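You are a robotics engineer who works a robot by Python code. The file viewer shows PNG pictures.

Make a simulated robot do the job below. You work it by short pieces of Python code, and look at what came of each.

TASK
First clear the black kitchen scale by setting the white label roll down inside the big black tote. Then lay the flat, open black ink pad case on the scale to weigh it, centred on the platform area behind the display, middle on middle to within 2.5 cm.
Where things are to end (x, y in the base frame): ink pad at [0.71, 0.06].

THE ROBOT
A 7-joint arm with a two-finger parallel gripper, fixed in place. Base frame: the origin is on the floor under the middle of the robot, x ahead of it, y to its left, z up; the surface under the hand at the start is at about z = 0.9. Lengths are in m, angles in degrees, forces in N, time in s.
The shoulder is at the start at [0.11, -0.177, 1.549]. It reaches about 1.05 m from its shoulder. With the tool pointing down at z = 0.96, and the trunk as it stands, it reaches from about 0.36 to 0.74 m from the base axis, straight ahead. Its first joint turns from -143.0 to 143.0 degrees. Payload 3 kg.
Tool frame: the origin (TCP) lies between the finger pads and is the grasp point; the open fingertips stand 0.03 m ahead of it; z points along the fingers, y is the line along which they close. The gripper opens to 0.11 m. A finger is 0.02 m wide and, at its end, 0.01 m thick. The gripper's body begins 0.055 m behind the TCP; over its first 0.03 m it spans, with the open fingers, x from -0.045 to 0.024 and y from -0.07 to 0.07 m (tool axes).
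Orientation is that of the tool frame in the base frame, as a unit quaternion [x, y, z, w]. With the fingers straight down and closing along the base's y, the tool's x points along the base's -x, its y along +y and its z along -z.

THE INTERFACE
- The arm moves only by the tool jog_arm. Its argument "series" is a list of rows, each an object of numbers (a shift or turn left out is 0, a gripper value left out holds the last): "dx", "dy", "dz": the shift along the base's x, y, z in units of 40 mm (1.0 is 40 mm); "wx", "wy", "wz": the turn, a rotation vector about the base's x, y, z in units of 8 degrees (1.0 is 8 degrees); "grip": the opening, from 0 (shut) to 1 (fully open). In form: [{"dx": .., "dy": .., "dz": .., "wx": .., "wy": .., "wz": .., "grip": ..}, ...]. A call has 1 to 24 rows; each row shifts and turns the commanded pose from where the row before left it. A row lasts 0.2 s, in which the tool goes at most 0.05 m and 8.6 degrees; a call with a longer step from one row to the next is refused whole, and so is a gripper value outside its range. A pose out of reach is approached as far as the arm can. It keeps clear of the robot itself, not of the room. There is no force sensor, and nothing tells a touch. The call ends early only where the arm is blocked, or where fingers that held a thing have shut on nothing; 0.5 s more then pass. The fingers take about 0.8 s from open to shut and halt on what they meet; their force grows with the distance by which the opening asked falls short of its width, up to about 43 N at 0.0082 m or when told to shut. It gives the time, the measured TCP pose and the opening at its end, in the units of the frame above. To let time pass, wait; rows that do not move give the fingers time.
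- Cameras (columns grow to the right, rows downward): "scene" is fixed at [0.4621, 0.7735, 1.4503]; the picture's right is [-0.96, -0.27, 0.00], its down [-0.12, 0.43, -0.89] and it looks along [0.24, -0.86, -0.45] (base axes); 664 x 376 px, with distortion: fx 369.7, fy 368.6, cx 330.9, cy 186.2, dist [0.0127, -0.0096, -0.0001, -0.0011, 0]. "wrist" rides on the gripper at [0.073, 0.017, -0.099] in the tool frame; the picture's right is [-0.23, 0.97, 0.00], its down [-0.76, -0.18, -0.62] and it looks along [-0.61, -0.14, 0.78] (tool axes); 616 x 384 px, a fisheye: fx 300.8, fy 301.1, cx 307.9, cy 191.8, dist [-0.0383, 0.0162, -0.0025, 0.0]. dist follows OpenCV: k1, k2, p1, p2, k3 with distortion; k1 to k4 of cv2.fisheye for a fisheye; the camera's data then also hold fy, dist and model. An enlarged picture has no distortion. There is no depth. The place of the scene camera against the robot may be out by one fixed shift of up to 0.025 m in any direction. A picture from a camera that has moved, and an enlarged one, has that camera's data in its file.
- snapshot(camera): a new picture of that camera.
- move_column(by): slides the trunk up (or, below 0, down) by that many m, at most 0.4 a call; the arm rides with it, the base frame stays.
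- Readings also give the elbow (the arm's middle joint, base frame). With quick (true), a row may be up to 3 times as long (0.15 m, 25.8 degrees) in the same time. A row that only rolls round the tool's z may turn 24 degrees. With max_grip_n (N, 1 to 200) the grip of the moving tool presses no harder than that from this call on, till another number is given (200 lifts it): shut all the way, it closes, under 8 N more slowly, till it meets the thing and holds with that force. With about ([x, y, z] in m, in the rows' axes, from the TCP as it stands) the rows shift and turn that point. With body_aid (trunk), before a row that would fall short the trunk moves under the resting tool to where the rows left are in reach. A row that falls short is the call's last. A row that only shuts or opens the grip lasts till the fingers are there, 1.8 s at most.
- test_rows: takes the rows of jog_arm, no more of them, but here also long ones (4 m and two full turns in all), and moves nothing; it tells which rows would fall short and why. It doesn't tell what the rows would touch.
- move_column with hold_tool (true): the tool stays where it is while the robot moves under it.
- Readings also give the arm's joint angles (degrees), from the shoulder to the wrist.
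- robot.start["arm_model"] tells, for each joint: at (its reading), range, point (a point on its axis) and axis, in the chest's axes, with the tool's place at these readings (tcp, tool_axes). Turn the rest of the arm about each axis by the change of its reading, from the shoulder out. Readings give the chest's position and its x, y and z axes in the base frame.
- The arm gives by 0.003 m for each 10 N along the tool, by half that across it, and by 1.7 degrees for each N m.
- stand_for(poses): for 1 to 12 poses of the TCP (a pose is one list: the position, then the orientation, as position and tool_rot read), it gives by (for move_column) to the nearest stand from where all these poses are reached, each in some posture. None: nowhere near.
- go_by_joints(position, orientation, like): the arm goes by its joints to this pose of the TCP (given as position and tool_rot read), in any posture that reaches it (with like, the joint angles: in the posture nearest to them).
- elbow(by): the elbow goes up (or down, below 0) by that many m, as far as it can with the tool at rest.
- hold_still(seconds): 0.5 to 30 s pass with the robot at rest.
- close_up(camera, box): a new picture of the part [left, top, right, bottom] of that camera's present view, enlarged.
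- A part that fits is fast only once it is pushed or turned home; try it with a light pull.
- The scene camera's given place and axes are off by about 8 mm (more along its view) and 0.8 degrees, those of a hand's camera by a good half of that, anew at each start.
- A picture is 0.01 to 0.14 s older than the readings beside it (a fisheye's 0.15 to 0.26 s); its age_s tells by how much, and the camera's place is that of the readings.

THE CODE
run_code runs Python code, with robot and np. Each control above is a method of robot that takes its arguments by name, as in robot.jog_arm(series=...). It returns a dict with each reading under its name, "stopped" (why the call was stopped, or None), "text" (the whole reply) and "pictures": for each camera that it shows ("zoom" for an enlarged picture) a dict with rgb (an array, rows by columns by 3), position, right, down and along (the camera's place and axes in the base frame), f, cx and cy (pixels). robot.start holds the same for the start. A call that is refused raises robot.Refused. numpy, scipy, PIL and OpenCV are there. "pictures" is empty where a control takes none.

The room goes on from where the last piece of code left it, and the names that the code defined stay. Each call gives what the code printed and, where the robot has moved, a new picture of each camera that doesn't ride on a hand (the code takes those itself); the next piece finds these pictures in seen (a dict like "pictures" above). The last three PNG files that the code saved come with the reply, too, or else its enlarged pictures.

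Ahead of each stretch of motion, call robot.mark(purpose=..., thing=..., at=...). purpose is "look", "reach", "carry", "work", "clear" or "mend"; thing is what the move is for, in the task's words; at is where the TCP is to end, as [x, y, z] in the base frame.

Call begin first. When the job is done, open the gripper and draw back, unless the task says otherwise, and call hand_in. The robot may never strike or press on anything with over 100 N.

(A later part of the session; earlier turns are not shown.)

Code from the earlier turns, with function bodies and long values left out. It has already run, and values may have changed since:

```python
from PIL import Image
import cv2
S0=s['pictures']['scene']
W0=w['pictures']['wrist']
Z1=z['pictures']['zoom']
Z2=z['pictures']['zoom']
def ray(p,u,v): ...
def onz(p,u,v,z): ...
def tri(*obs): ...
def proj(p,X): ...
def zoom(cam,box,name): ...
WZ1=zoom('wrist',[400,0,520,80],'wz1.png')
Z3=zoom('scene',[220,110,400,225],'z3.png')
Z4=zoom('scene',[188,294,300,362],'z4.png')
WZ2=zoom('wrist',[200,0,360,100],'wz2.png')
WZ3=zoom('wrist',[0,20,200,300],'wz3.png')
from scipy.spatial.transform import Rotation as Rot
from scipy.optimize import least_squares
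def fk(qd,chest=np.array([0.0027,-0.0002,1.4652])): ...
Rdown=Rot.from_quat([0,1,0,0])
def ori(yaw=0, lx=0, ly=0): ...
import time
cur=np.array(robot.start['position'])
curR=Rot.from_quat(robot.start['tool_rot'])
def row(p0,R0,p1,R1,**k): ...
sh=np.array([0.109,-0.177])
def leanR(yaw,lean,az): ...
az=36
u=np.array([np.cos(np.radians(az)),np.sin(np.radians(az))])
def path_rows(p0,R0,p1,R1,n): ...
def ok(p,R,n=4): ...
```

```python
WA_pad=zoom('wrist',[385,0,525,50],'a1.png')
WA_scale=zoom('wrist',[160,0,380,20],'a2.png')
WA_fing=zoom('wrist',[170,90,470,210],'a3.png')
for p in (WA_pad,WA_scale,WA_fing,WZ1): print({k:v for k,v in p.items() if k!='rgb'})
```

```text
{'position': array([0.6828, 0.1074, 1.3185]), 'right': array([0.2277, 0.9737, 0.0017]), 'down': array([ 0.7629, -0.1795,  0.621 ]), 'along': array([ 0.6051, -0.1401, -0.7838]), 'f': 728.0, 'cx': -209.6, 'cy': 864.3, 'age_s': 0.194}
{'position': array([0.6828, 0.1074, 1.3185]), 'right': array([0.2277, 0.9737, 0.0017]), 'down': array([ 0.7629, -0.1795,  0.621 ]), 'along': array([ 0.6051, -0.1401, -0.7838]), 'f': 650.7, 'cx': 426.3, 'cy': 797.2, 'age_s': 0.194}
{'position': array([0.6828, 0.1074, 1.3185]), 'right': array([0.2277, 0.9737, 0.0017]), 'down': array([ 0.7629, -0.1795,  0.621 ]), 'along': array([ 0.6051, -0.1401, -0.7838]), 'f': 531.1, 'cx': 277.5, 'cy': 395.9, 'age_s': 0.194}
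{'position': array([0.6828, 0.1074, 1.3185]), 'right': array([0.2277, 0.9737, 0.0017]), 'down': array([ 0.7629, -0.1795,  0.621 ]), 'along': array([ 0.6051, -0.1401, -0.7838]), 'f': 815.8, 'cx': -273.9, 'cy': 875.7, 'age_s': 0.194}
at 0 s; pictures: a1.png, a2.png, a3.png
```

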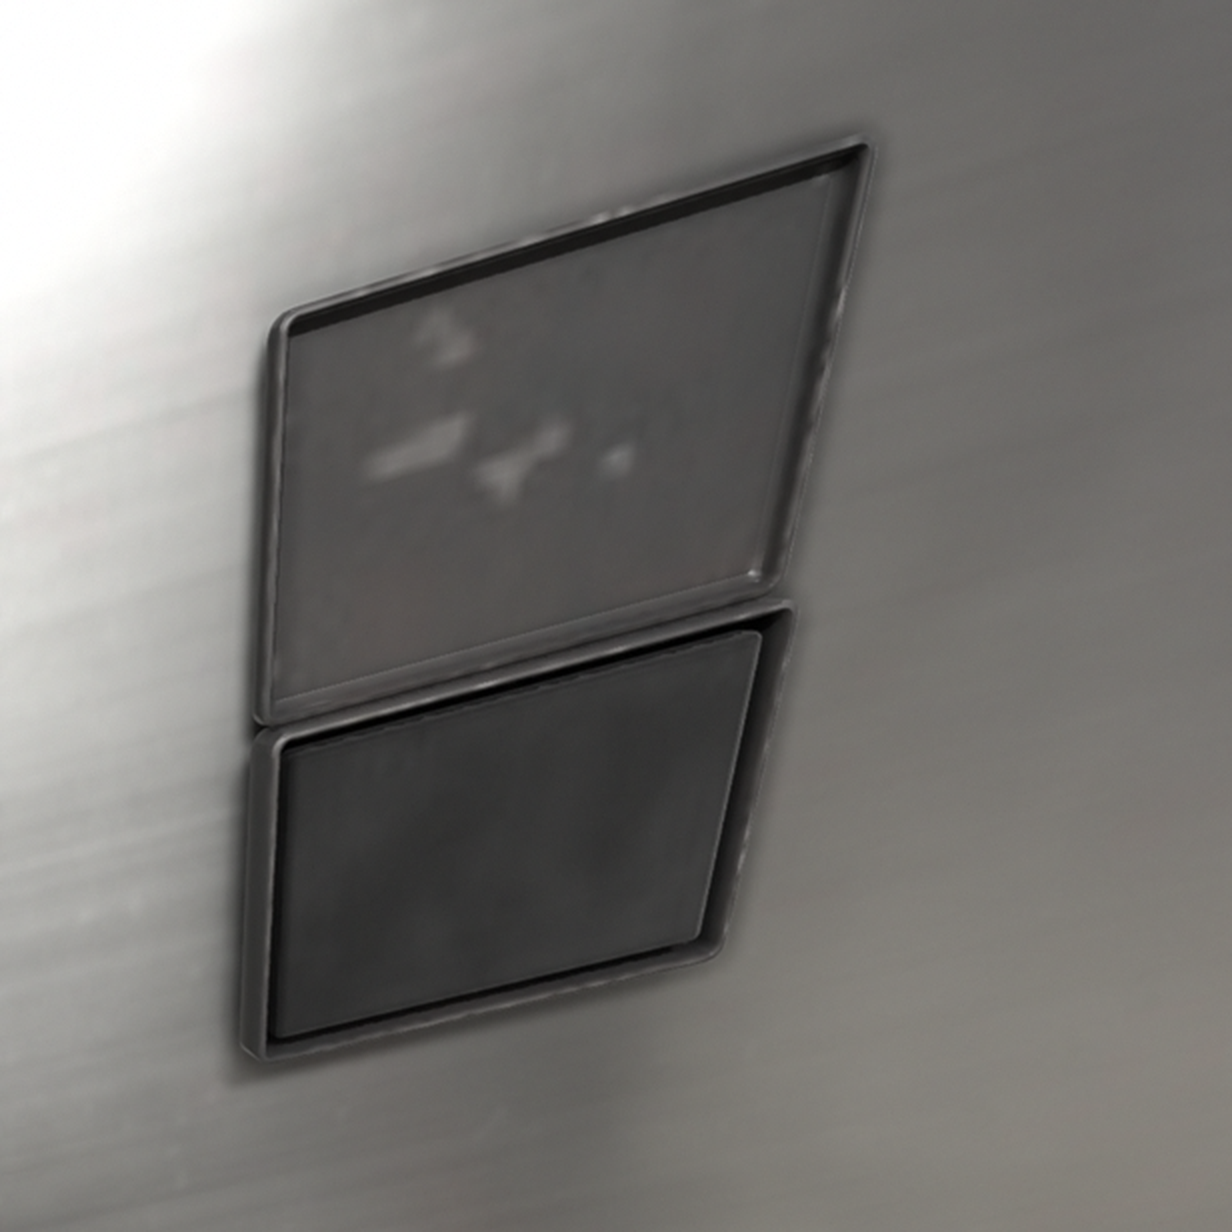

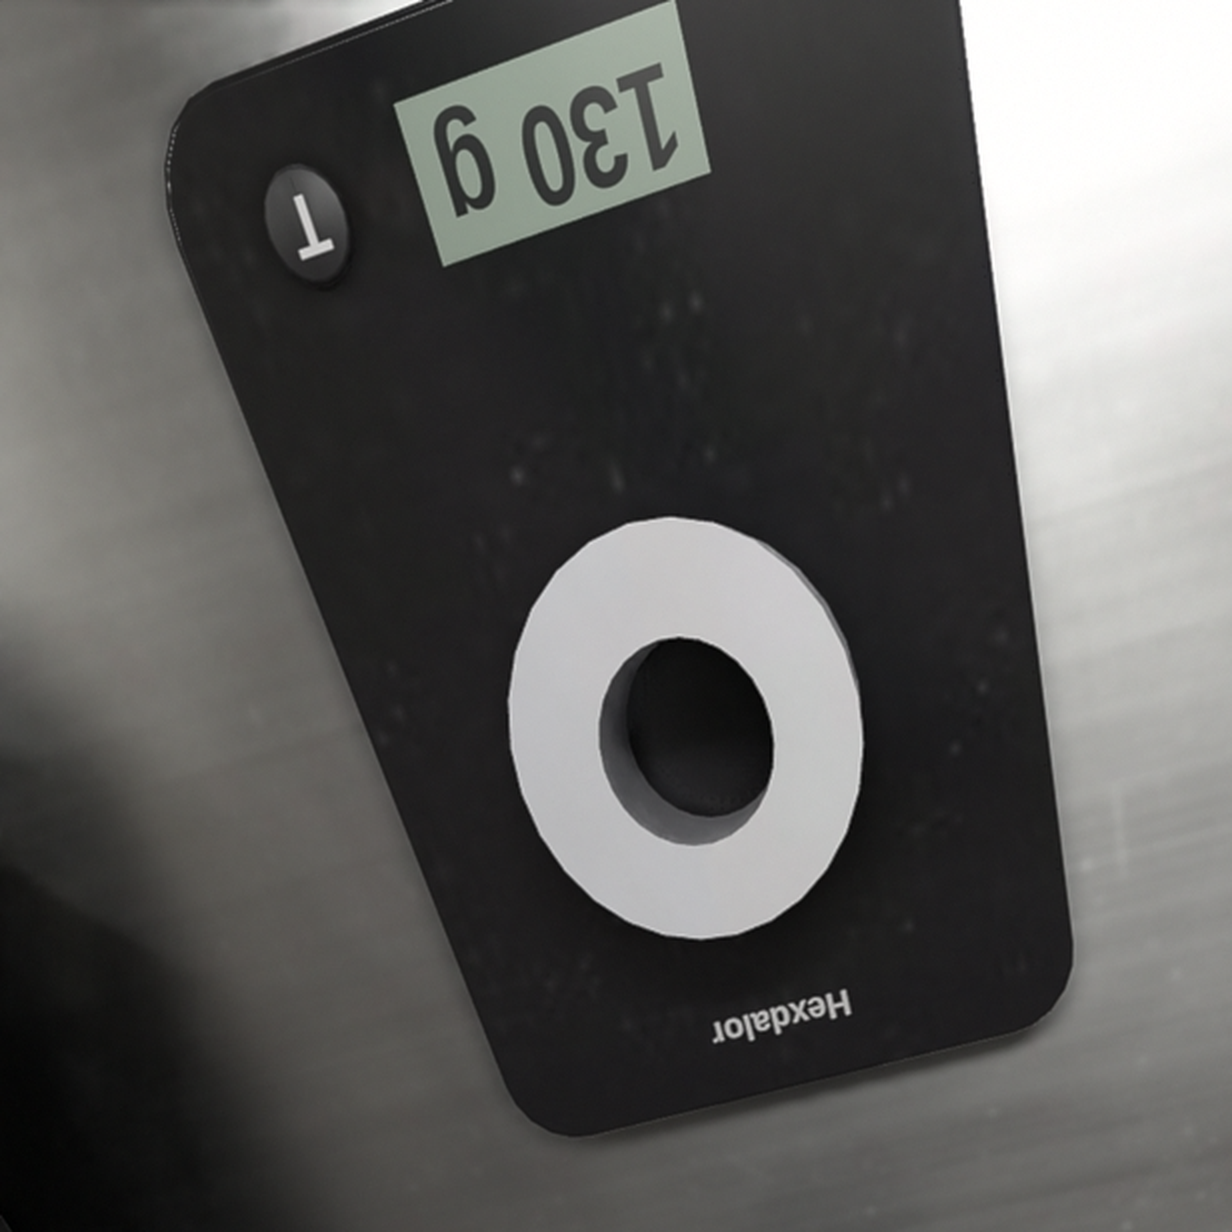

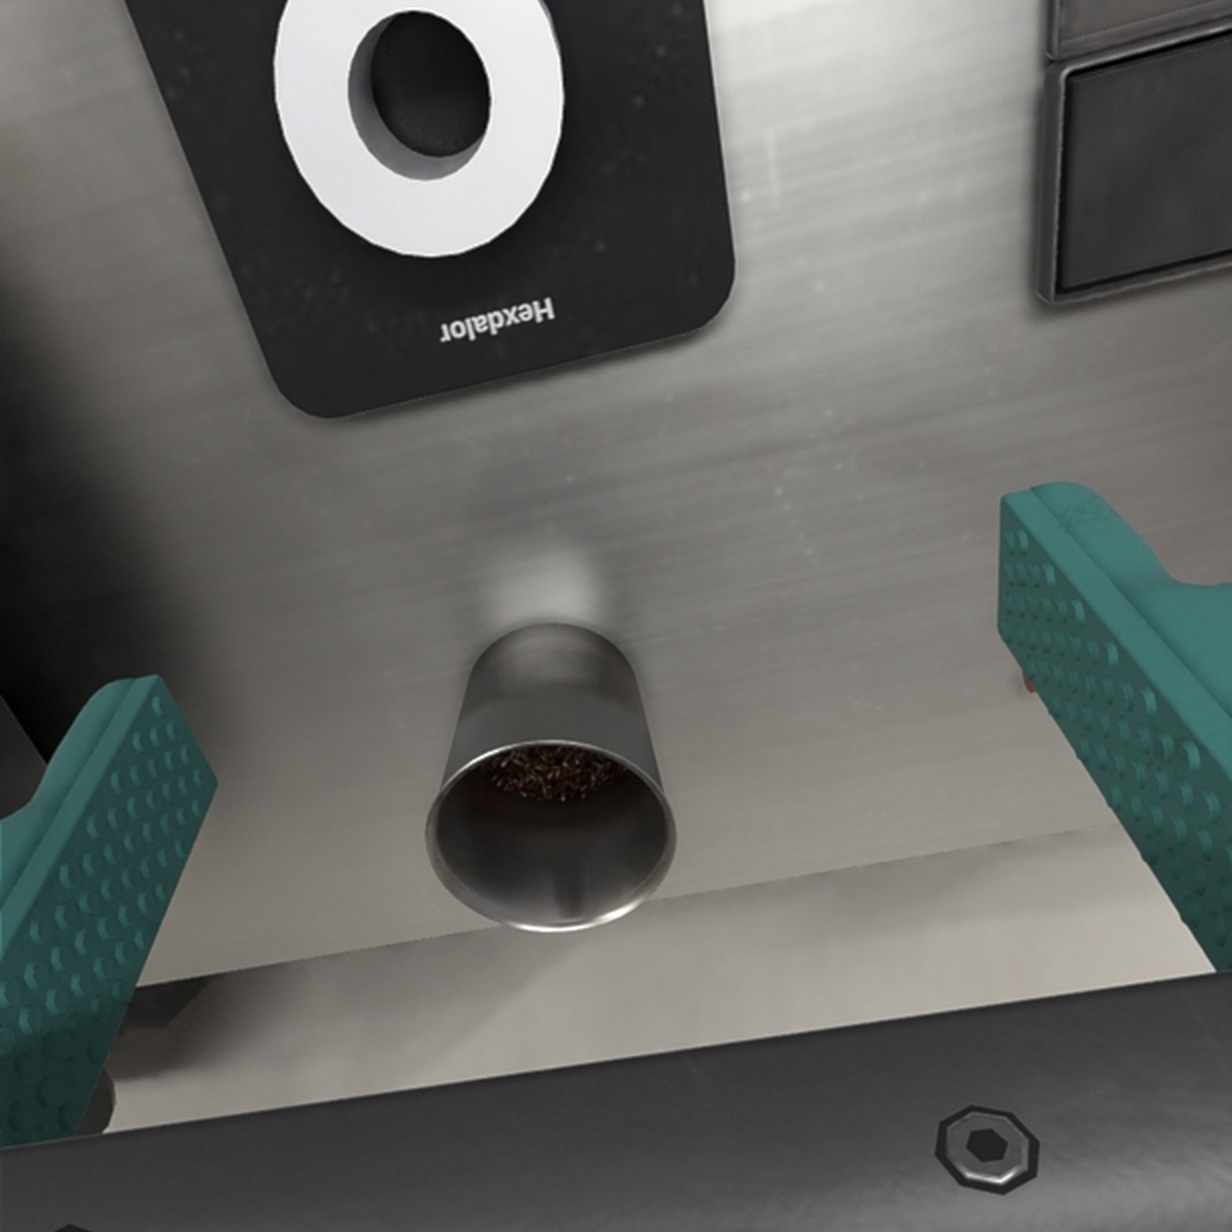

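```python
def tag(p,r,cam): p['cam']=cam; p['tp']=np.array(r['position']); p['tR']=Rot.from_quat(r['tool_rot']).as_matrix(); return p
for p in (W0,WZ1,WZ2,WZ3,WA_pad,WA_scale,WA_fing): tag(p,robot.start,'wrist')
for p in (S0,Z1,Z2,Z3,Z4): tag(p,robot.start,'scene')
last=robot.start
def zoom(cam,box,name):
    z=robot.close_up(camera=cam,box=box)['pictures']['zoom']; Image.fromarray(z['rgb']).resize((z['rgb'].shape[1]*2,z['rgb'].shape[0]*2),Image.LANCZOS).save(name); return tag(z,last,cam)
E=np.zeros(12)
def fix(p,e=None):
    e=E if e is None else e; q=dict(p)
    if p['cam']=='scene': dR=Rot.from_rotvec(e[3:6]).as_matrix(); dp=e[:3]
    else: dR=Rot.from_rotvec(p['tR']@e[9:12]).as_matrix(); dp=p['tR']@e[6:9]
    q['position']=p['position']+dp
    for k in ('right','down','along'): q[k]=dR@p[k]
    return q
h=lambda p,U,V:(p,(U-.5)/2,(V-.5)/2)
OBS={'d1':[h(WA_scale,394,103),(Z2,490,192)],'d2':[h(WA_scale,443,266),(Z2,452,186)],'d3':[h(WA_scale,711,172),(Z2,429,244)],
'f1':[h(WA_pad,277,1037),h(Z4,484,67)],'f2':[h(WA_pad,287,755),h(Z4,778,130)],'f3':[h(WA_pad,760,631),h(Z4,505,540)],'f4':[h(WA_pad,697,938),h(Z4,192,460)],
'spot':[h(WA_pad,617,461),h(Z4,806,495)],'roll':[h(WA_scale,686,745),(Z2,297,129.5)]}
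KN=[(h(WA_fing,158,675),[0.01,-0.055,0.03]),(h(WA_fing,218,781),[-0.01,-0.055,0.03]),(h(WA_fing,1002,495),[0.01,0.055,0.03]),(h(WA_fing,998,632),[-0.01,0.055,0.03]),
(h(Z3,484,218),[-0.01,-0.055,0.03]),(h(Z3,536,223),[0.01,-0.055,0.03]),(h(Z3,331,344),[-0.01,0.065,0.03]),(h(Z3,404,340),[0.01,0.055,0.03])]
def BA(verbose=True):
    global E,PT
    names=list(OBS); x0=np.concatenate([E]+[tri(*[(fix(p),u,v) for p,u,v in OBS[n]])[0] for n in names])
    def res(x):
        e=x[:12]; r=list(e/np.array([.02]*3+[.012]*3+[.004]*3+[.007]*3))
        for i,n in enumerate(names):
            for p,u,v in OBS[n]: r+=list((proj(fix(p,e),x[12+3*i:15+3*i])-[u,v])/1.2)
        for (p,u,v),T in KN: r+=list((proj(fix(p,e),p['tp']+p['tR']@np.array(T))-[u,v])/1.5)
        return np.array(r)
    s=least_squares(res,x0,x_scale=0.01); E=s.x[:12]; PT={n:s.x[12+3*i:15+3*i] for i,n in enumerate(names)}
    sd=np.sqrt(np.diag(np.linalg.inv(s.jac.T@s.jac)))
    if verbose:
        print('E',E,'rms',np.sqrt(np.mean(s.fun[12:]**2)),'max',np.abs(s.fun[12:]).max())
        for i,n in enumerate(names): print(n,PT[n],sd[12+3*i:15+3*i])
    return s
s=BA();print(s.fun.round(1))
```

```text
E [-0.0187 -0.0032  0.0198 -0.0099 -0.0036  0.0015 -0.0024 -0.0013  0.0068
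  0.0012 -0.0005  0.0006] rms 0.5344220796482512 max 1.4376142077496943
d1 [0.5925 0.032  0.915 ] [0.002  0.0017 0.0043]
d2 [0.6166 0.0319 0.9149] [0.0019 0.0017 0.0043]
d3 [0.6164 0.092  0.9149] [0.0019 0.0014 0.0041]
f1 [0.8159 0.2581 0.9109] [0.0023 0.0023 0.0042]
f2 [0.7544 0.2571 0.9102] [0.0019 0.0021 0.0041]
f3 [0.7546 0.3563 0.9121] [0.0021 0.003  0.0043]
f4 [0.815  0.356  0.9122] [0.0024 0.0031 0.0043]
spot [0.7169 0.3253 0.9008] [0.002  0.0027 0.0043]
roll [0.7083 0.062  0.9602] [0.0014 0.0014 0.0036]
[-0.9 -0.2  1.  -0.8 -0.3  0.1 -0.6 -0.3  1.7  0.2 -0.1  0.1 -0.1 -0.1
 -0.3  0.1  0.1  0.1  0.3 -0.1 -0.2 -0.2 -0.4  0.1 -0.1 -0.2 -0.1 -0.
  0.4  0.6  0.6  0.1  0.8  1.4  1.2  0.4 -0.4 -1.  -0.7 -0.3 -0.5 -0.8
 -0.8 -0.2  0.1  0.1  0.3 -0.  -0.1 -1.2  0.7  1.3 -0.3 -0.8 -0.3  0.8
 -0.3 -0.2  0.4 -0.2 -0.4  0.3  0.1 -0.2]
at 0 s; pictures: none, as the robot has not moved
```

```python
def oz(p,U,V,z): return onz(fix(p),(U-.5)/2,(V-.5)/2,z)
print('tote bottom',oz(Z3,265,562,0.9),oz(Z3,960,660,0.9),oz(WZ3,540,640,0.9),oz(WZ3,715,905,0.9))
for z in (1.01,1.02,1.03,1.04):
    print(z,'scene near rim outer',oz(Z3,200,355,z),oz(Z3,1000,447,z),'wrist',oz(WZ3,380,590,z),oz(WZ3,680,965,z),'far',oz(Z3,800,152,z),oz(WZ3,200,890,z),'front',oz(Z3,1160,300,z),oz(WZ3,100,560,z))
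print('floor corners',oz(WZ3,225,720,0.905),oz(WZ3,555,1015,0.905),oz(Z3,480,332,0.905))
def rows_through(p0,R0,way,step=0.04,ang=7.5):
    rows=[]
    for p1,R1 in way:
        n=max(1,int(np.ceil(max(np.linalg.norm(np.array(p1)-p0)/step,np.degrees((R1*R0.inv()).magnitude())/ang))))
        rows+=path_rows(np.array(p0),R0,p1,R1,n); p0,R0=np.array(p1),R1
    return rows
rr=rows_through(cur,curR,[([0.708,0.062,1.22],Rdown),([0.708,0.062,1.155],Rdown),([0.708,0.0,1.32],Rdown),([0.74,-0.34,1.32],Rdown),([0.74,-0.34,1.14],Rdown)],step=0.1)
print(robot.test_rows(series=rr)['text'])
```

```text
tote bottom [ 1.0049 -0.2032  0.9   ] [ 0.6429 -0.2023  0.9   ] [ 0.6443 -0.2024  0.9   ] [ 0.9009 -0.2031  0.9   ]
1.01 scene near rim outer [ 1.0298 -0.2062  1.01  ] [ 0.6288 -0.208   1.01  ] wrist [ 0.6165 -0.1867  1.01  ] [ 0.8965 -0.1882  1.01  ] far [ 0.8335 -0.5957  1.01  ] [ 0.7344 -0.5194  1.01  ] front [ 0.5856 -0.4089  1.01  ] [ 0.5734 -0.3169  1.01  ]
1.02 scene near rim outer [ 1.017 -0.185  1.02 ] [ 0.6248 -0.1867  1.02  ] wrist [ 0.6188 -0.177   1.02  ] [ 0.8895 -0.1784  1.02  ] far [ 0.825 -0.566  1.02 ] [ 0.7328 -0.4987  1.02  ] front [ 0.5825 -0.3833  1.02  ] [ 0.5771 -0.3029  1.02  ]
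1.03 scene near rim outer [ 1.0043 -0.1638  1.03  ] [ 0.6207 -0.1655  1.03  ] wrist [ 0.6211 -0.1673  1.03  ] [ 0.8825 -0.1687  1.03  ] far [ 0.8165 -0.5363  1.03  ] [ 0.7312 -0.4779  1.03  ] front [ 0.5795 -0.3577  1.03  ] [ 0.5808 -0.2889  1.03  ]
1.04 scene near rim outer [ 0.9916 -0.1425  1.04  ] [ 0.6167 -0.1442  1.04  ] wrist [ 0.6234 -0.1576  1.04  ] [ 0.8755 -0.1589  1.04  ] far [ 0.8081 -0.5066  1.04  ] [ 0.7295 -0.4572  1.04  ] front [ 0.5764 -0.332   1.04  ] [ 0.5845 -0.2748  1.04  ]
floor corners [ 0.6313 -0.5038  0.905 ] [ 1.0133 -0.5133  0.905 ] [ 1.0149 -0.5095  0.905 ]
every row is in reach
at 0 s; pictures: scene
```

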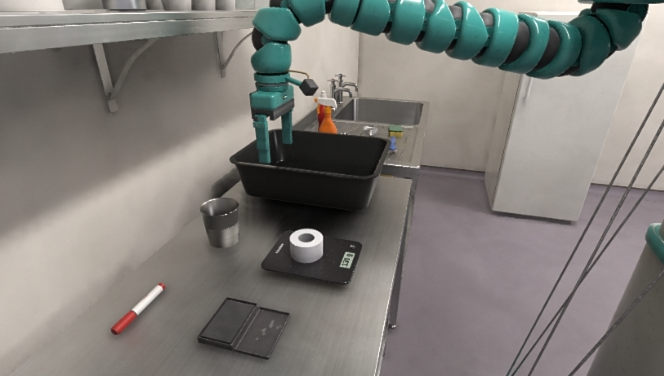

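```python
cmdP=cur.copy(); cmdR=curR
def show(r):
    global last
    last=r; print(r['text'])
def go(way,step=0.04,ang=7.5,grip=None,test=False,**k):
    global cmdP,cmdR
    rows=rows_through(cmdP,cmdR,way,step,ang)
    if grip is not None: rows[0]['grip']=grip
    if test: print(len(rows),robot.test_rows(series=rows)['text']); return
    r=robot.jog_arm(series=rows,**k); cmdP,cmdR=np.array(way[-1][0],float),way[-1][1]; show(r); return r
robot.mark(purpose='reach',thing='white label roll',at=[0.708,0.062,0.955])
go([([0.708,0.062,1.215],Rdown)],step=0.025)
show(robot.move_column(by=-0.2))
WB=tag(robot.snapshot(camera='wrist')['pictures']['wrist'],last,'wrist'); Image.fromarray(WB['rgb']).resize((1232,768),Image.LANCZOS).save('w.png')
SB=zoom('scene',[250,195,380,290],'sb.png')
```

```text
clock: 1.5
position: [0.7063, 0.0609, 1.2151]
tool_rot: [0.001, 1.0, 0.001, 0.001]
finger_gap: 0.1099
joint angles: [-64.4, 33.7, 28.0, 2.5, -9.4, -35.2, 6.2]
elbow: [0.4854, 0.0361, 1.4517]
joints allow a turn about the tool's z of: [160.0, -180.0]
trunk travel left (down, up): [-0.856, 0.034]
chest position: [0.0022, -0.0004, 1.4634]
chest axes: [[1.0, -0.0003, -0.002], [0.0003, 1.0, 0.0004], [0.002, -0.0004, 1.0]]
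clock: 4.3
position: [0.7072, 0.0617, 1.0166]
tool_rot: [0.0, 1.0, -0.001, 0.001]
finger_gap: 0.1099
joint angles: [-64.2, 33.8, 27.9, 2.4, -9.8, -35.2, 6.3]
elbow: [0.4864, 0.0385, 1.2509]
trunk travel left (down, up): [-0.656, 0.234]
chest position: [0.0029, 0.001, 1.2644]
chest axes: [[1.0, 0.0, -0.002], [0.0, 1.0, 0.0002], [0.002, -0.0002, 1.0]]
at 4 s; pictures: scene, w.png, sb.png
```

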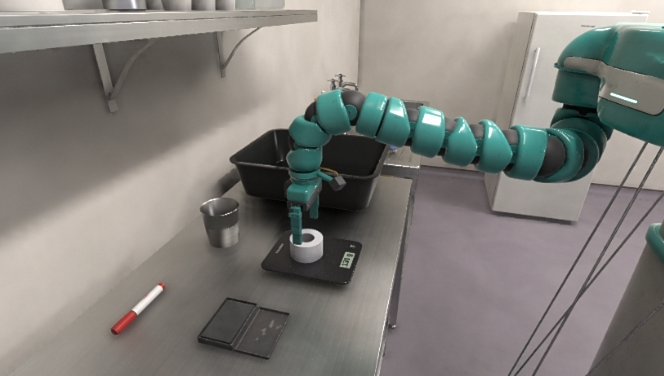

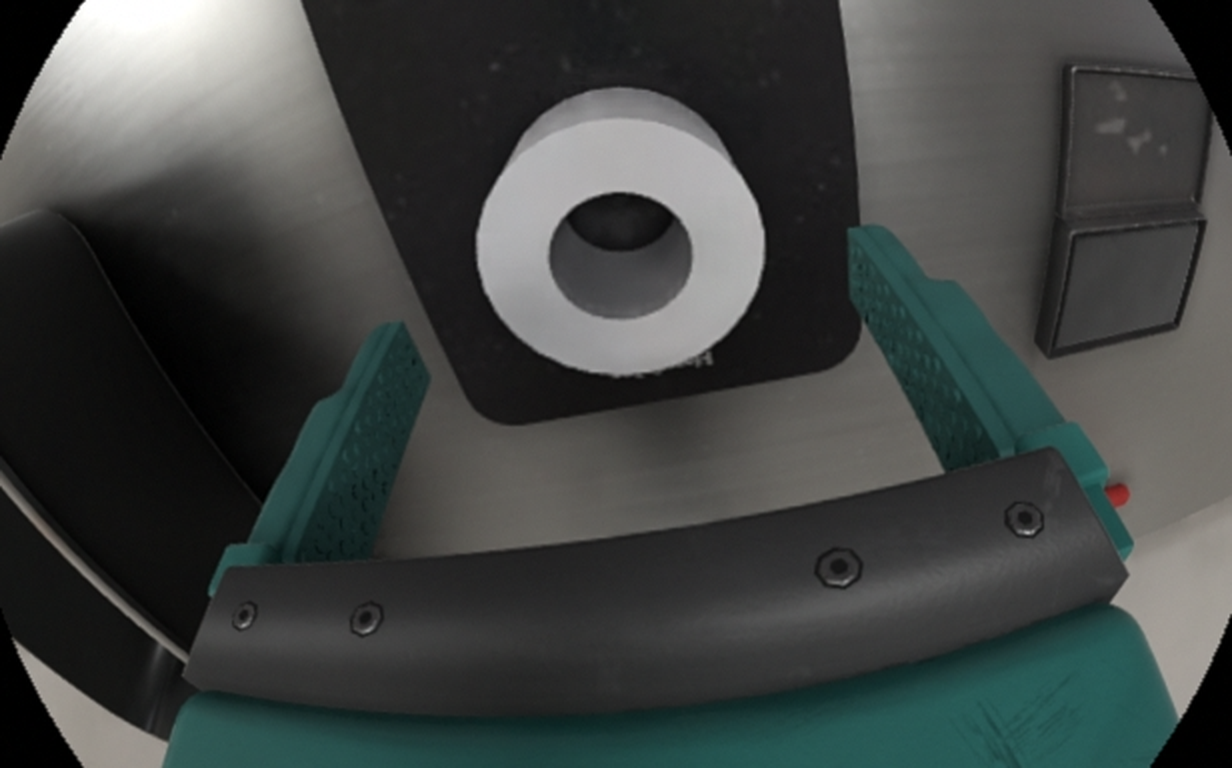

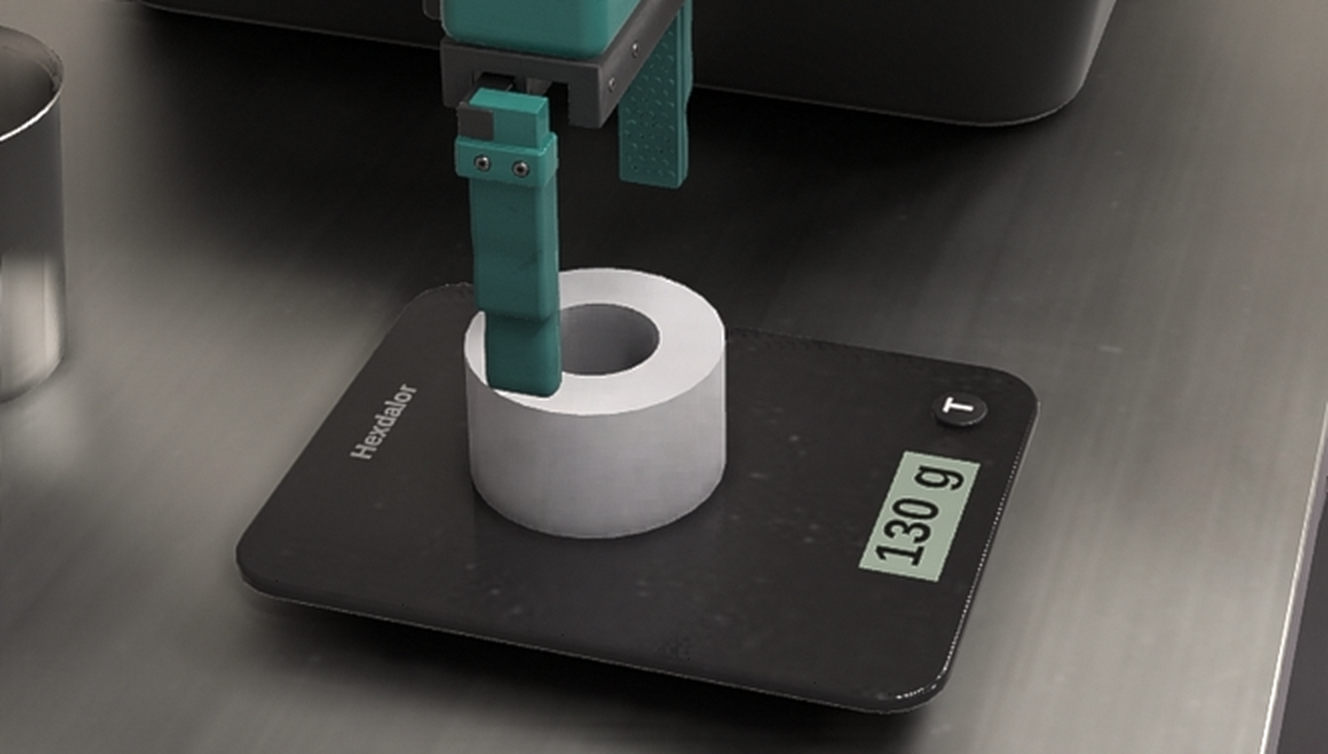

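```python
WB_pad=zoom('wrist',[515,30,608,182],'b1.png')
WB_scale=zoom('wrist',[130,0,430,10],'b2.png')
WB_roll=zoom('wrist',[220,20,400,200],'b3.png')
```

```text
at 4 s; pictures: b1.png, b2.png, b3.png
```

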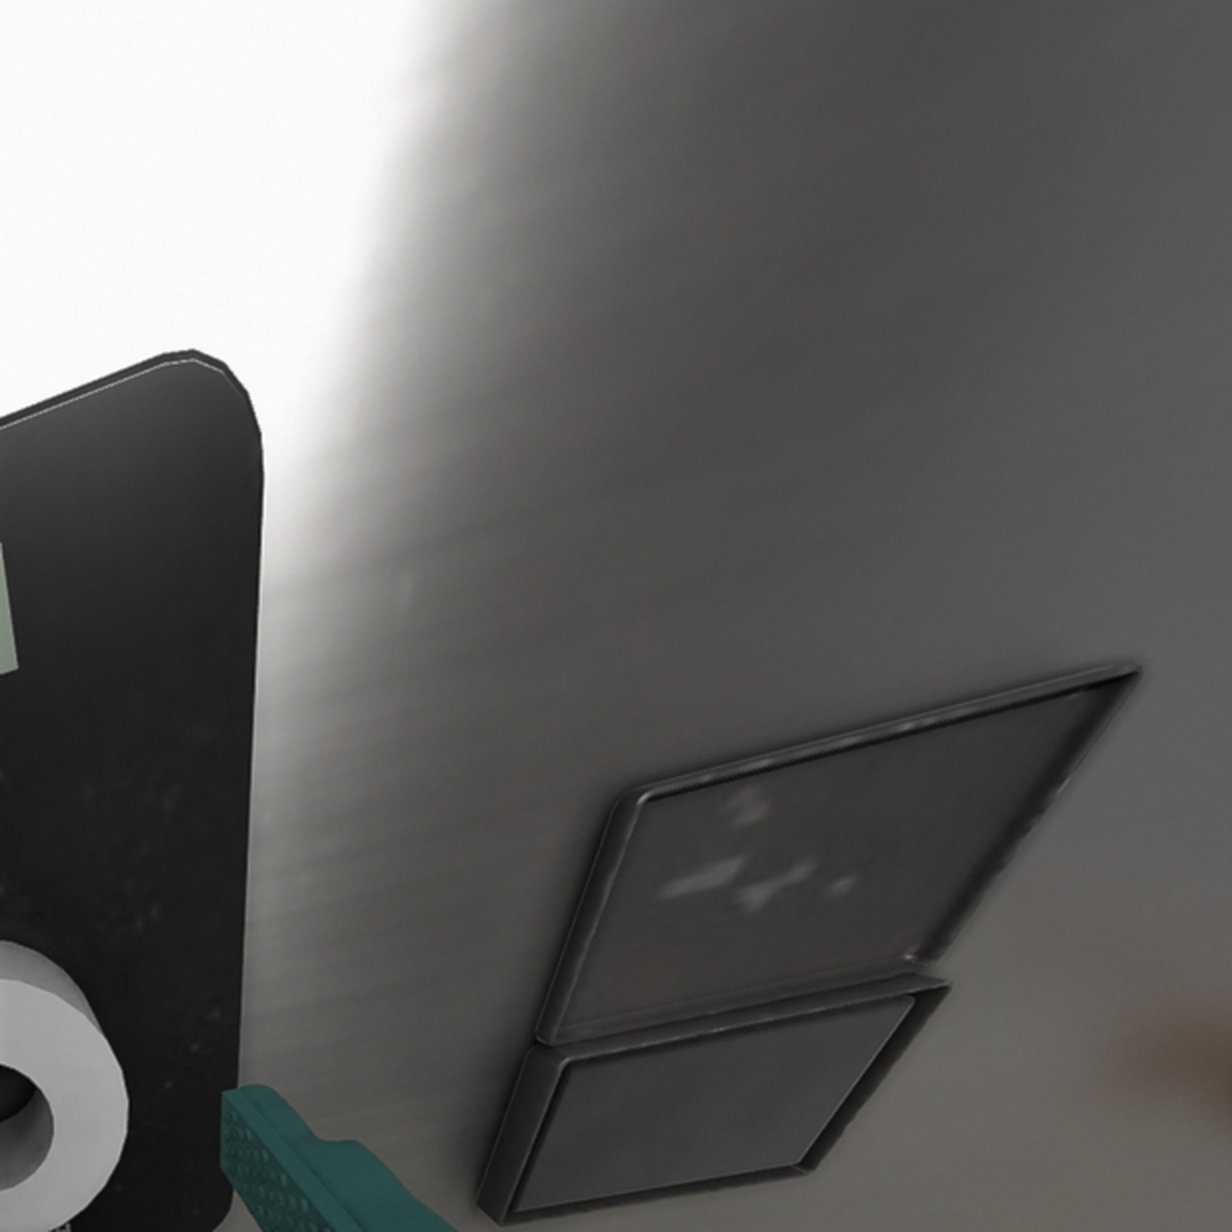

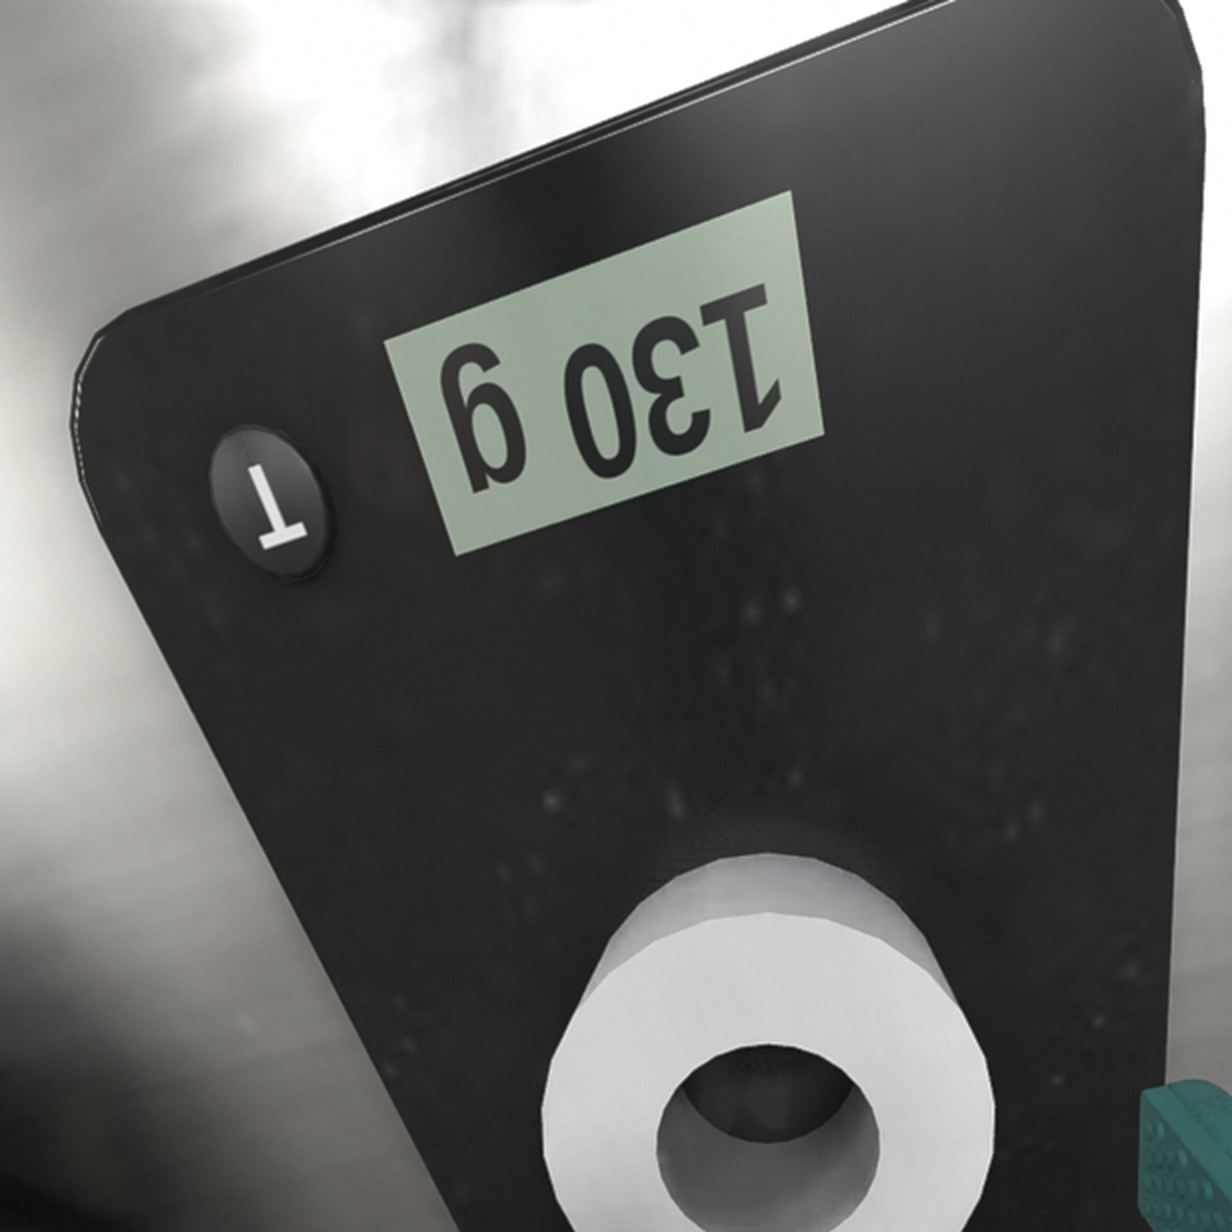

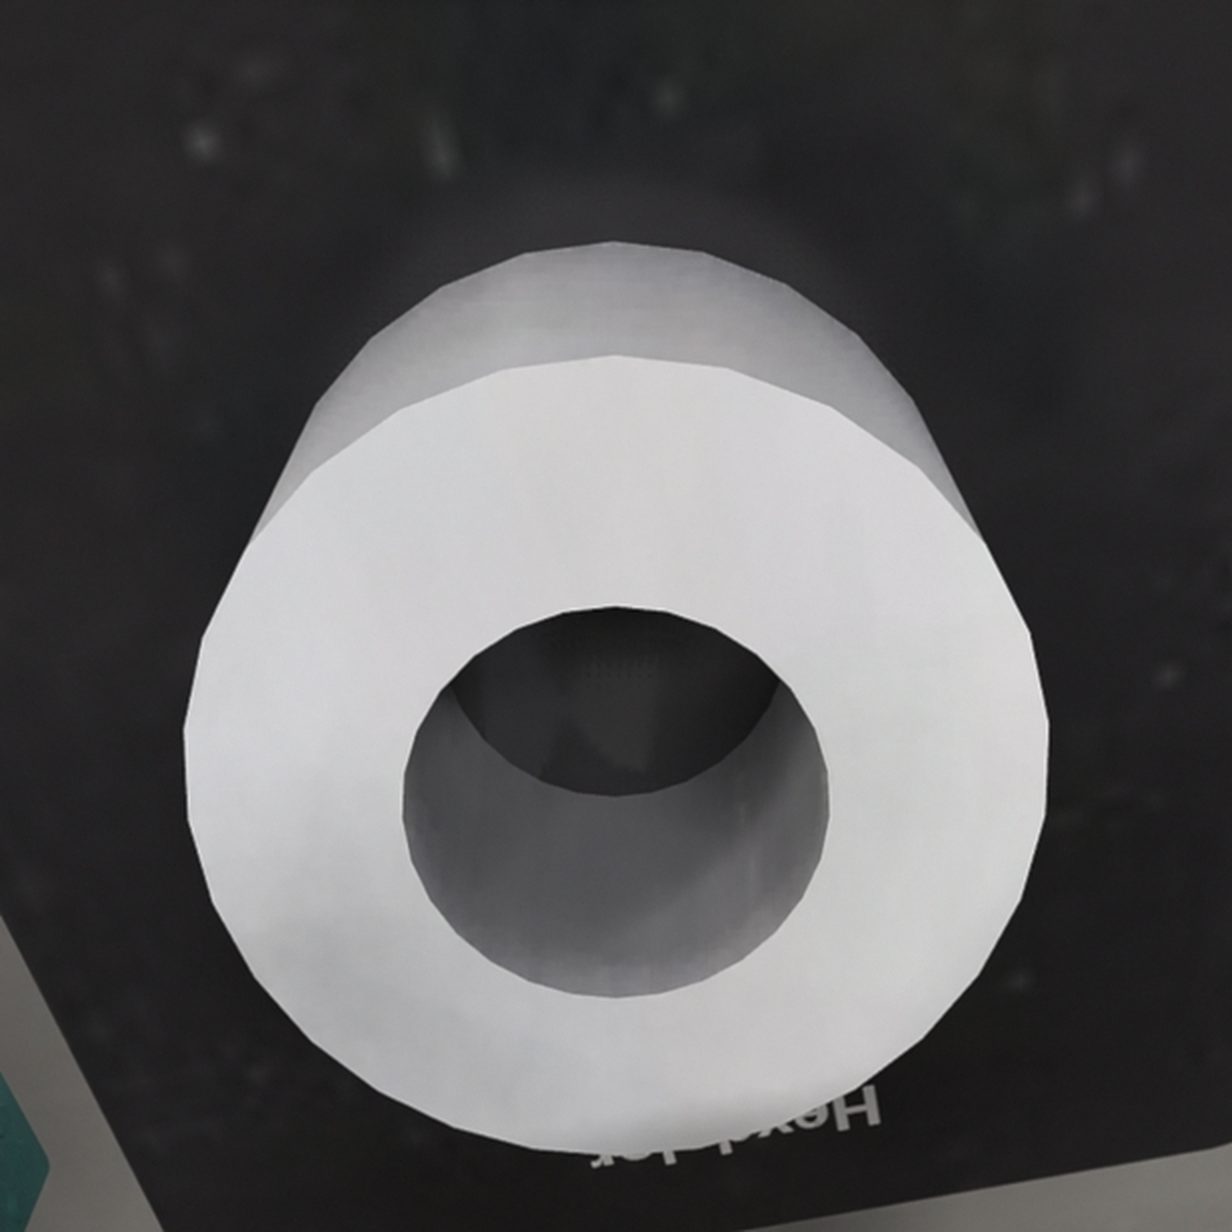

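```python
OBS['d1']=[h(WA_scale,394,103),h(SB,980,462),h(WB_scale,384,341)]
OBS['d2']=[h(WA_scale,443,266),h(SB,905,451),h(WB_scale,456,556)]
OBS['d3']=[h(WA_scale,711,172),h(SB,859,567),h(WB_scale,824,433)]
OBS['d4']=[h(SB,938,581),h(WB_scale,791,190)]
OBS['sp2']=[h(WA_scale,518,475),h(WB_scale,551,801),h(WB_roll,203,144)]
OBS['f1'].append(h(WB_pad,517,1211));OBS['f2'].append(h(WB_pad,571,1063));OBS['f3'].append(h(WB_pad,913,996));OBS['f4'].append(h(WB_pad,800,1162));OBS['spot'].append(h(WB_pad,841,885))
OBS.pop('roll')
KN+= [(h(SB,620,181),[-0.01,-0.055,0.03]),(h(SB,677,188),[0.01,-0.055,0.03]),(h(SB,488,389),[-0.01,0.065,0.03]),(h(SB,561,382),[0.01,0.055,0.03])]
s=BA();print(s.fun.round(1))
def circ(p,z,thr=150):
    g=cv2.cvtColor(p['rgb'],cv2.COLOR_RGB2GRAY); m=(g>thr).astype(np.uint8)
    return m
def fitc(P):
    P=np.array(P)[:,:2];A=np.c_[2*P,np.ones(len(P))];c=np.linalg.lstsq(A,(P**2).sum(1),rcond=None)[0];return c[:2],2*np.sqrt(c[2]+c[0]**2+c[1]**2)
for z in (0.955,0.96,0.965,0.97):
    print(z,fitc([oz(WB_roll,*t,z) for t in [(614,355),(1049,725),(184,735),(620,1155),(920,468),(312,472)]]),fitc([oz(WA_scale,*t,z) for t in [(670,517),(508,712),(863,745),(700,939)]]),fitc([oz(SB,*t,z) for t in [(600,268),(725,335),(590,414),(465,345)]]))
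for z in (0.912,0.915,0.918):
    print(z,'A',oz(WA_pad,269,900,z),oz(WA_pad,762,780,z),'B',oz(WB_pad,528,1140,z),oz(WB_pad,882,1080,z),'S',oz(Z4,640,69,z),oz(Z4,340,517,z))
```

```text
E [-0.0203  0.0031  0.013  -0.0236 -0.0017  0.003  -0.0031  0.0008  0.0064
  0.0139  0.0047  0.0053] rms 0.7976175806693089 max 2.096595943614924
d1 [0.5912 0.0296 0.9179] [0.0004 0.0006 0.0012]
d2 [0.615  0.0294 0.9173] [0.0004 0.0006 0.0013]
d3 [0.6149 0.0891 0.9159] [0.0004 0.0005 0.0011]
f1 [0.8153 0.2552 0.9081] [0.0009 0.0007 0.0008]
f2 [0.7535 0.2543 0.9078] [0.0008 0.0006 0.0008]
f3 [0.7543 0.3531 0.907 ] [0.001  0.0008 0.0008]
f4 [0.815  0.353  0.9074] [0.0011 0.0009 0.0008]
spot [0.7163 0.3221 0.8969] [0.001  0.0007 0.0008]
d4 [0.591  0.089  0.9159] [0.0004 0.0005 0.001 ]
sp2 [0.6504 0.0314 0.9162] [0.0004 0.0007 0.0028]
[-1.   0.2  0.6 -2.  -0.1  0.3 -0.8  0.2  1.6  2.   0.7  0.8 -0.   0.4
 -0.  -0.   0.  -0.3  0.1  0.2  0.6 -0.2  0.1  0.  -0.7 -0.1 -0.2  0.2
  0.4  0.1  0.9 -0.4  0.2 -0.  -1.2  0.8  1.1 -0.2  0.9  0.3 -0.9  1.7
 -1.1  1.1  1.2  1.   1.8  1.4 -0.7 -1.3 -0.7 -0.2  0.2  0.7 -1.4 -1.1
 -1.2 -0.   0.7  0.  -0.7  0.1 -0.2 -0.2 -0.4  0.   0.4  0.2 -0.  -0.1
  0.4 -1.8  1.2  0.7 -0.5 -0.8 -0.2  1.   0.1  1.2  0.6  1.3 -0.  -0.
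  0.3 -0.3 -0.  -0.5  0.7  0.2 -1.6 -1.9 -0.  -2.1]
0.955 (array([0.7093, 0.0588]), np.float64(0.0826146657446814)) (array([0.7074, 0.0587]), np.float64(0.08150131199656935)) (array([0.7109, 0.0504]), np.float64(0.08171332486584329))
0.96 (array([0.7068, 0.0594]), np.float64(0.07991054665684659)) (array([0.7071, 0.0594]), np.float64(0.08035998496904531)) (array([0.7083, 0.0576]), np.float64(0.0809095167529851))
0.965 (array([0.7044, 0.06  ]), np.float64(0.07720642756901903)) (array([0.7068, 0.06  ]), np.float64(0.07921865794155704)) (array([0.7056, 0.0647]), np.float64(0.08010570864014621))
0.97 (array([0.7019, 0.0606]), np.float64(0.07450230848117141)) (array([0.7065, 0.0607]), np.float64(0.0780773309140366)) (array([0.703 , 0.0719]), np.float64(0.0793019005272952))
0.912 A [0.7821 0.2497 0.912 ] [0.7829 0.3578 0.912 ] B [0.7778 0.2464 0.912 ] [0.7794 0.3535 0.912 ] S [0.7841 0.251  0.912 ] [0.781  0.3601 0.912 ]
0.915 A [0.7814 0.2487 0.915 ] [0.7822 0.3559 0.915 ] B [0.7756 0.2438 0.915 ] [0.7772 0.3493 0.915 ] S [0.7822 0.2538 0.915 ] [0.7791 0.3623 0.915 ]
0.918 A [0.7806 0.2476 0.918 ] [0.7814 0.3541 0.918 ] B [0.7734 0.2413 0.918 ] [0.775 0.345 0.918] S [0.7804 0.2567 0.918 ] [0.7773 0.3646 0.918 ]
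at 4 s; pictures: none, as the robot has not moved
```

```python
cmdP=np.array([0.708,0.062,1.015])
rows=rows_through(cmdP,cmdR,[([0.708,0.0605,0.955],Rdown)],step=0.022)+[{'grip':0}]
show(robot.jog_arm(series=rows,max_grip_n=20)); cmdP=np.array([0.708,0.0605,0.955])
def wsnap(name='w.png'):
    p=tag(robot.snapshot(camera='wrist')['pictures']['wrist'],last,'wrist'); Image.fromarray(p['rgb']).resize((1232,768),Image.LANCZOS).save(name); return p
WC=wsnap()
SC=zoom('scene',[250,195,380,290],'sc.png')
way=[([0.708,0.058,1.0],Rdown),([0.712,0.03,1.06],Rdown),([0.72,-0.03,1.10],Rdown),([0.735,-0.15,1.11],Rdown),([0.745,-0.27,1.105],Rdown),([0.75,-0.325,1.07],Rdown),([0.75,-0.34,1.01],Rdown),([0.75,-0.34,0.965],Rdown)]
go(way,test=True)
```

```text
clock: 8.3
position: [0.7047, 0.0601, 0.955]
tool_rot: [-0.001, 1.0, 0.002, -0.001]
finger_gap: 0.08
joint angles: [-65.0, 33.0, 29.0, 0.2, -7.6, -31.8, 6.5]
elbow: [0.4887, 0.036, 1.2234]
joints allow a turn about the tool's z of: [160.0, -180.0]
trunk travel left (down, up): [-0.656, 0.234]
chest position: [0.003, 0.001, 1.2643]
chest axes: [[1.0, 0.0, -0.0021], [0.0, 1.0, 0.0002], [0.0021, -0.0002, 1.0]]
20 every row is in reach
at 8 s; pictures: scene, w.png, sc.png
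```

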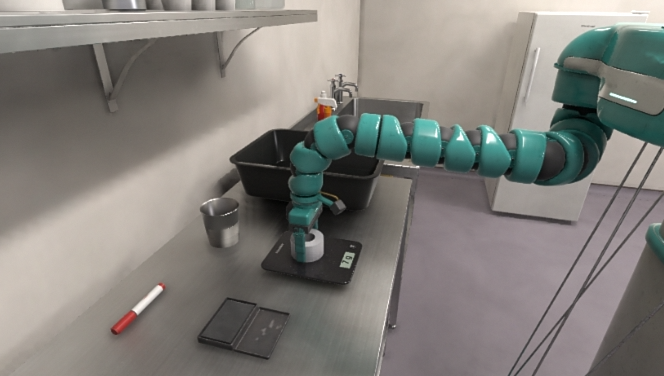

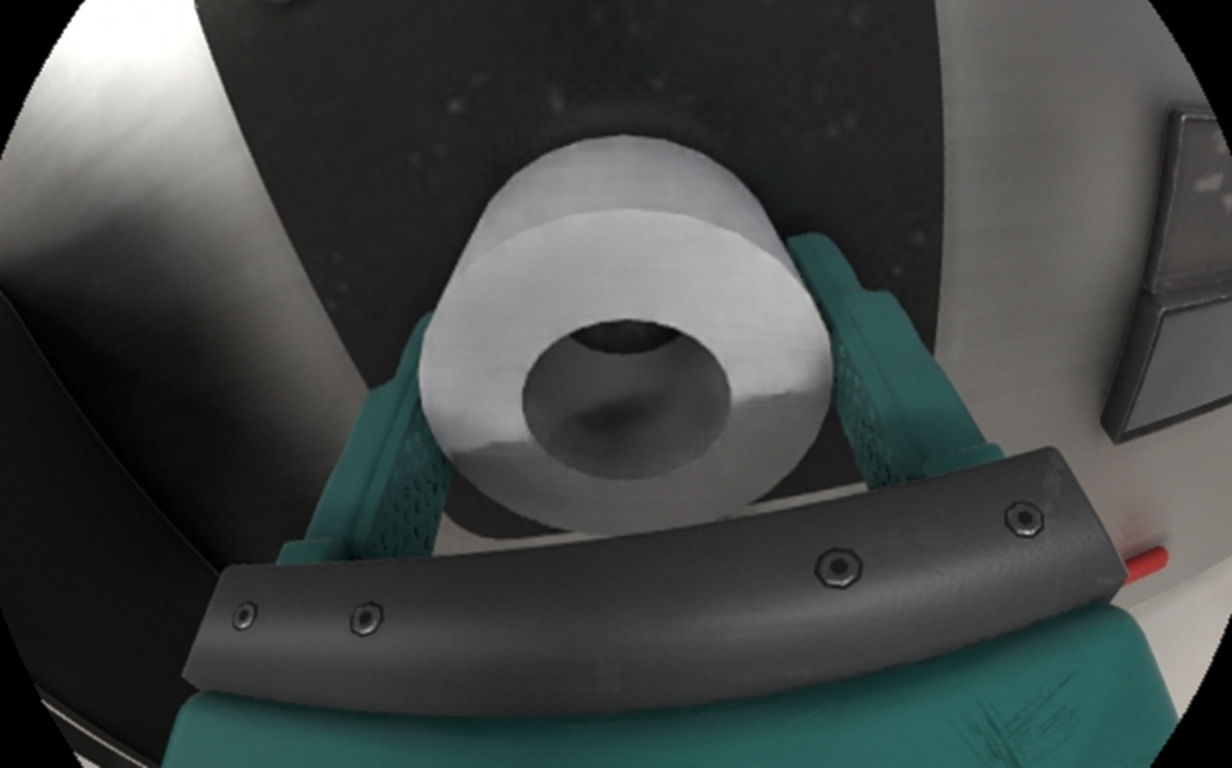

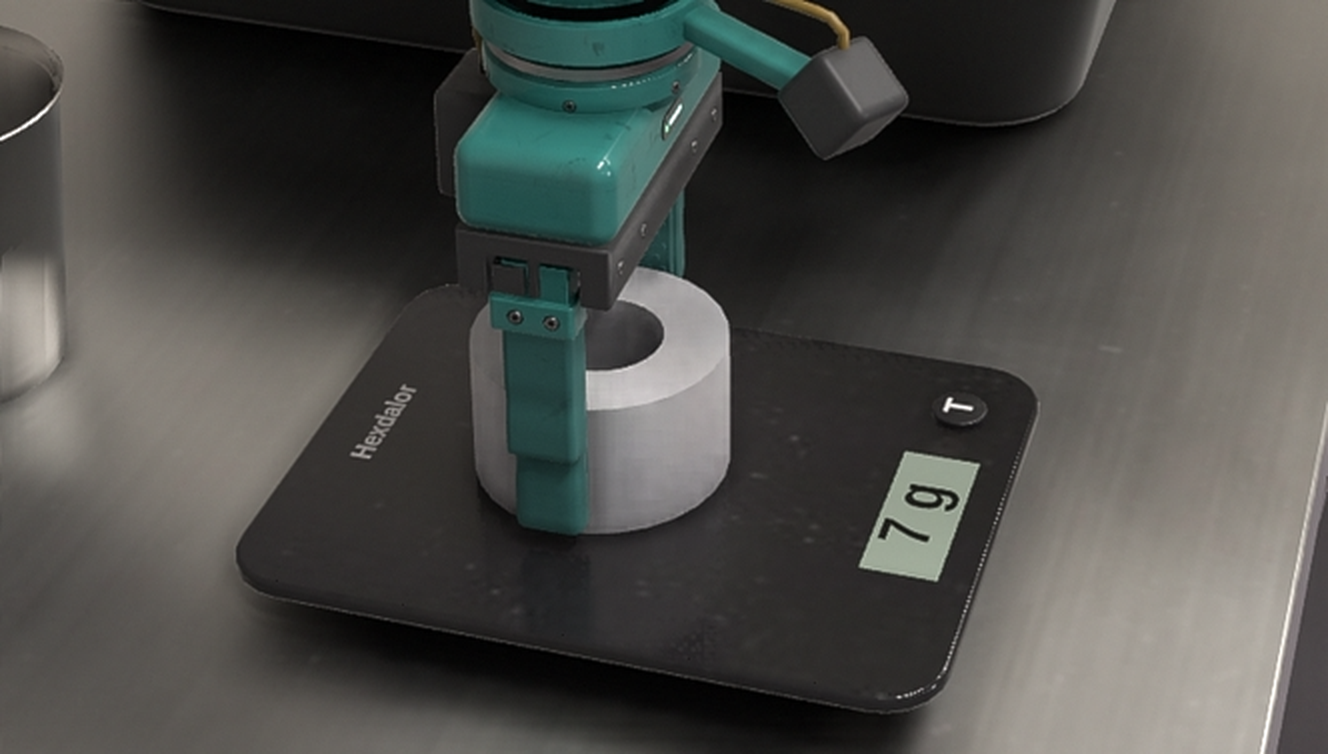

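```python
WC_scale=zoom('wrist',[100,0,480,10],'c2.png')
robot.mark(purpose='carry',thing='white label roll',at=[0.75,-0.34,0.939])
way=[([0.708,0.058,0.995],Rdown),([0.712,0.03,1.06],Rdown),([0.72,-0.03,1.10],Rdown),([0.735,-0.15,1.11],Rdown),([0.745,-0.27,1.105],Rdown),([0.75,-0.325,1.07],Rdown),([0.75,-0.34,1.01],Rdown),([0.75,-0.34,0.982],Rdown),([0.75,-0.34,0.962],Rdown),([0.75,-0.34,0.95],Rdown),([0.75,-0.34,0.943],Rdown),([0.75,-0.34,0.939],Rdown)]
go(way,step=0.042)
WD=wsnap()
```

```text
clock: 12.5
position: [0.7455, -0.3431, 0.9405]
tool_rot: [0.0, 1.0, 0.002, -0.001]
finger_gap: 0.08
joint angles: [-21.6, 32.6, 24.4, -0.6, -5.8, -30.8, -27.3]
elbow: [0.5507, -0.2417, 1.2199]
joints allow a turn about the tool's z of: [190.0, -150.0]
trunk travel left (down, up): [-0.656, 0.234]
chest position: [0.002, -0.0016, 1.2656]
chest axes: [[1.0, 0.0001, -0.0022], [-0.0001, 1.0, 0.0015], [0.0022, -0.0015, 1.0]]
at 13 s; pictures: scene, c2.png, w.png
```

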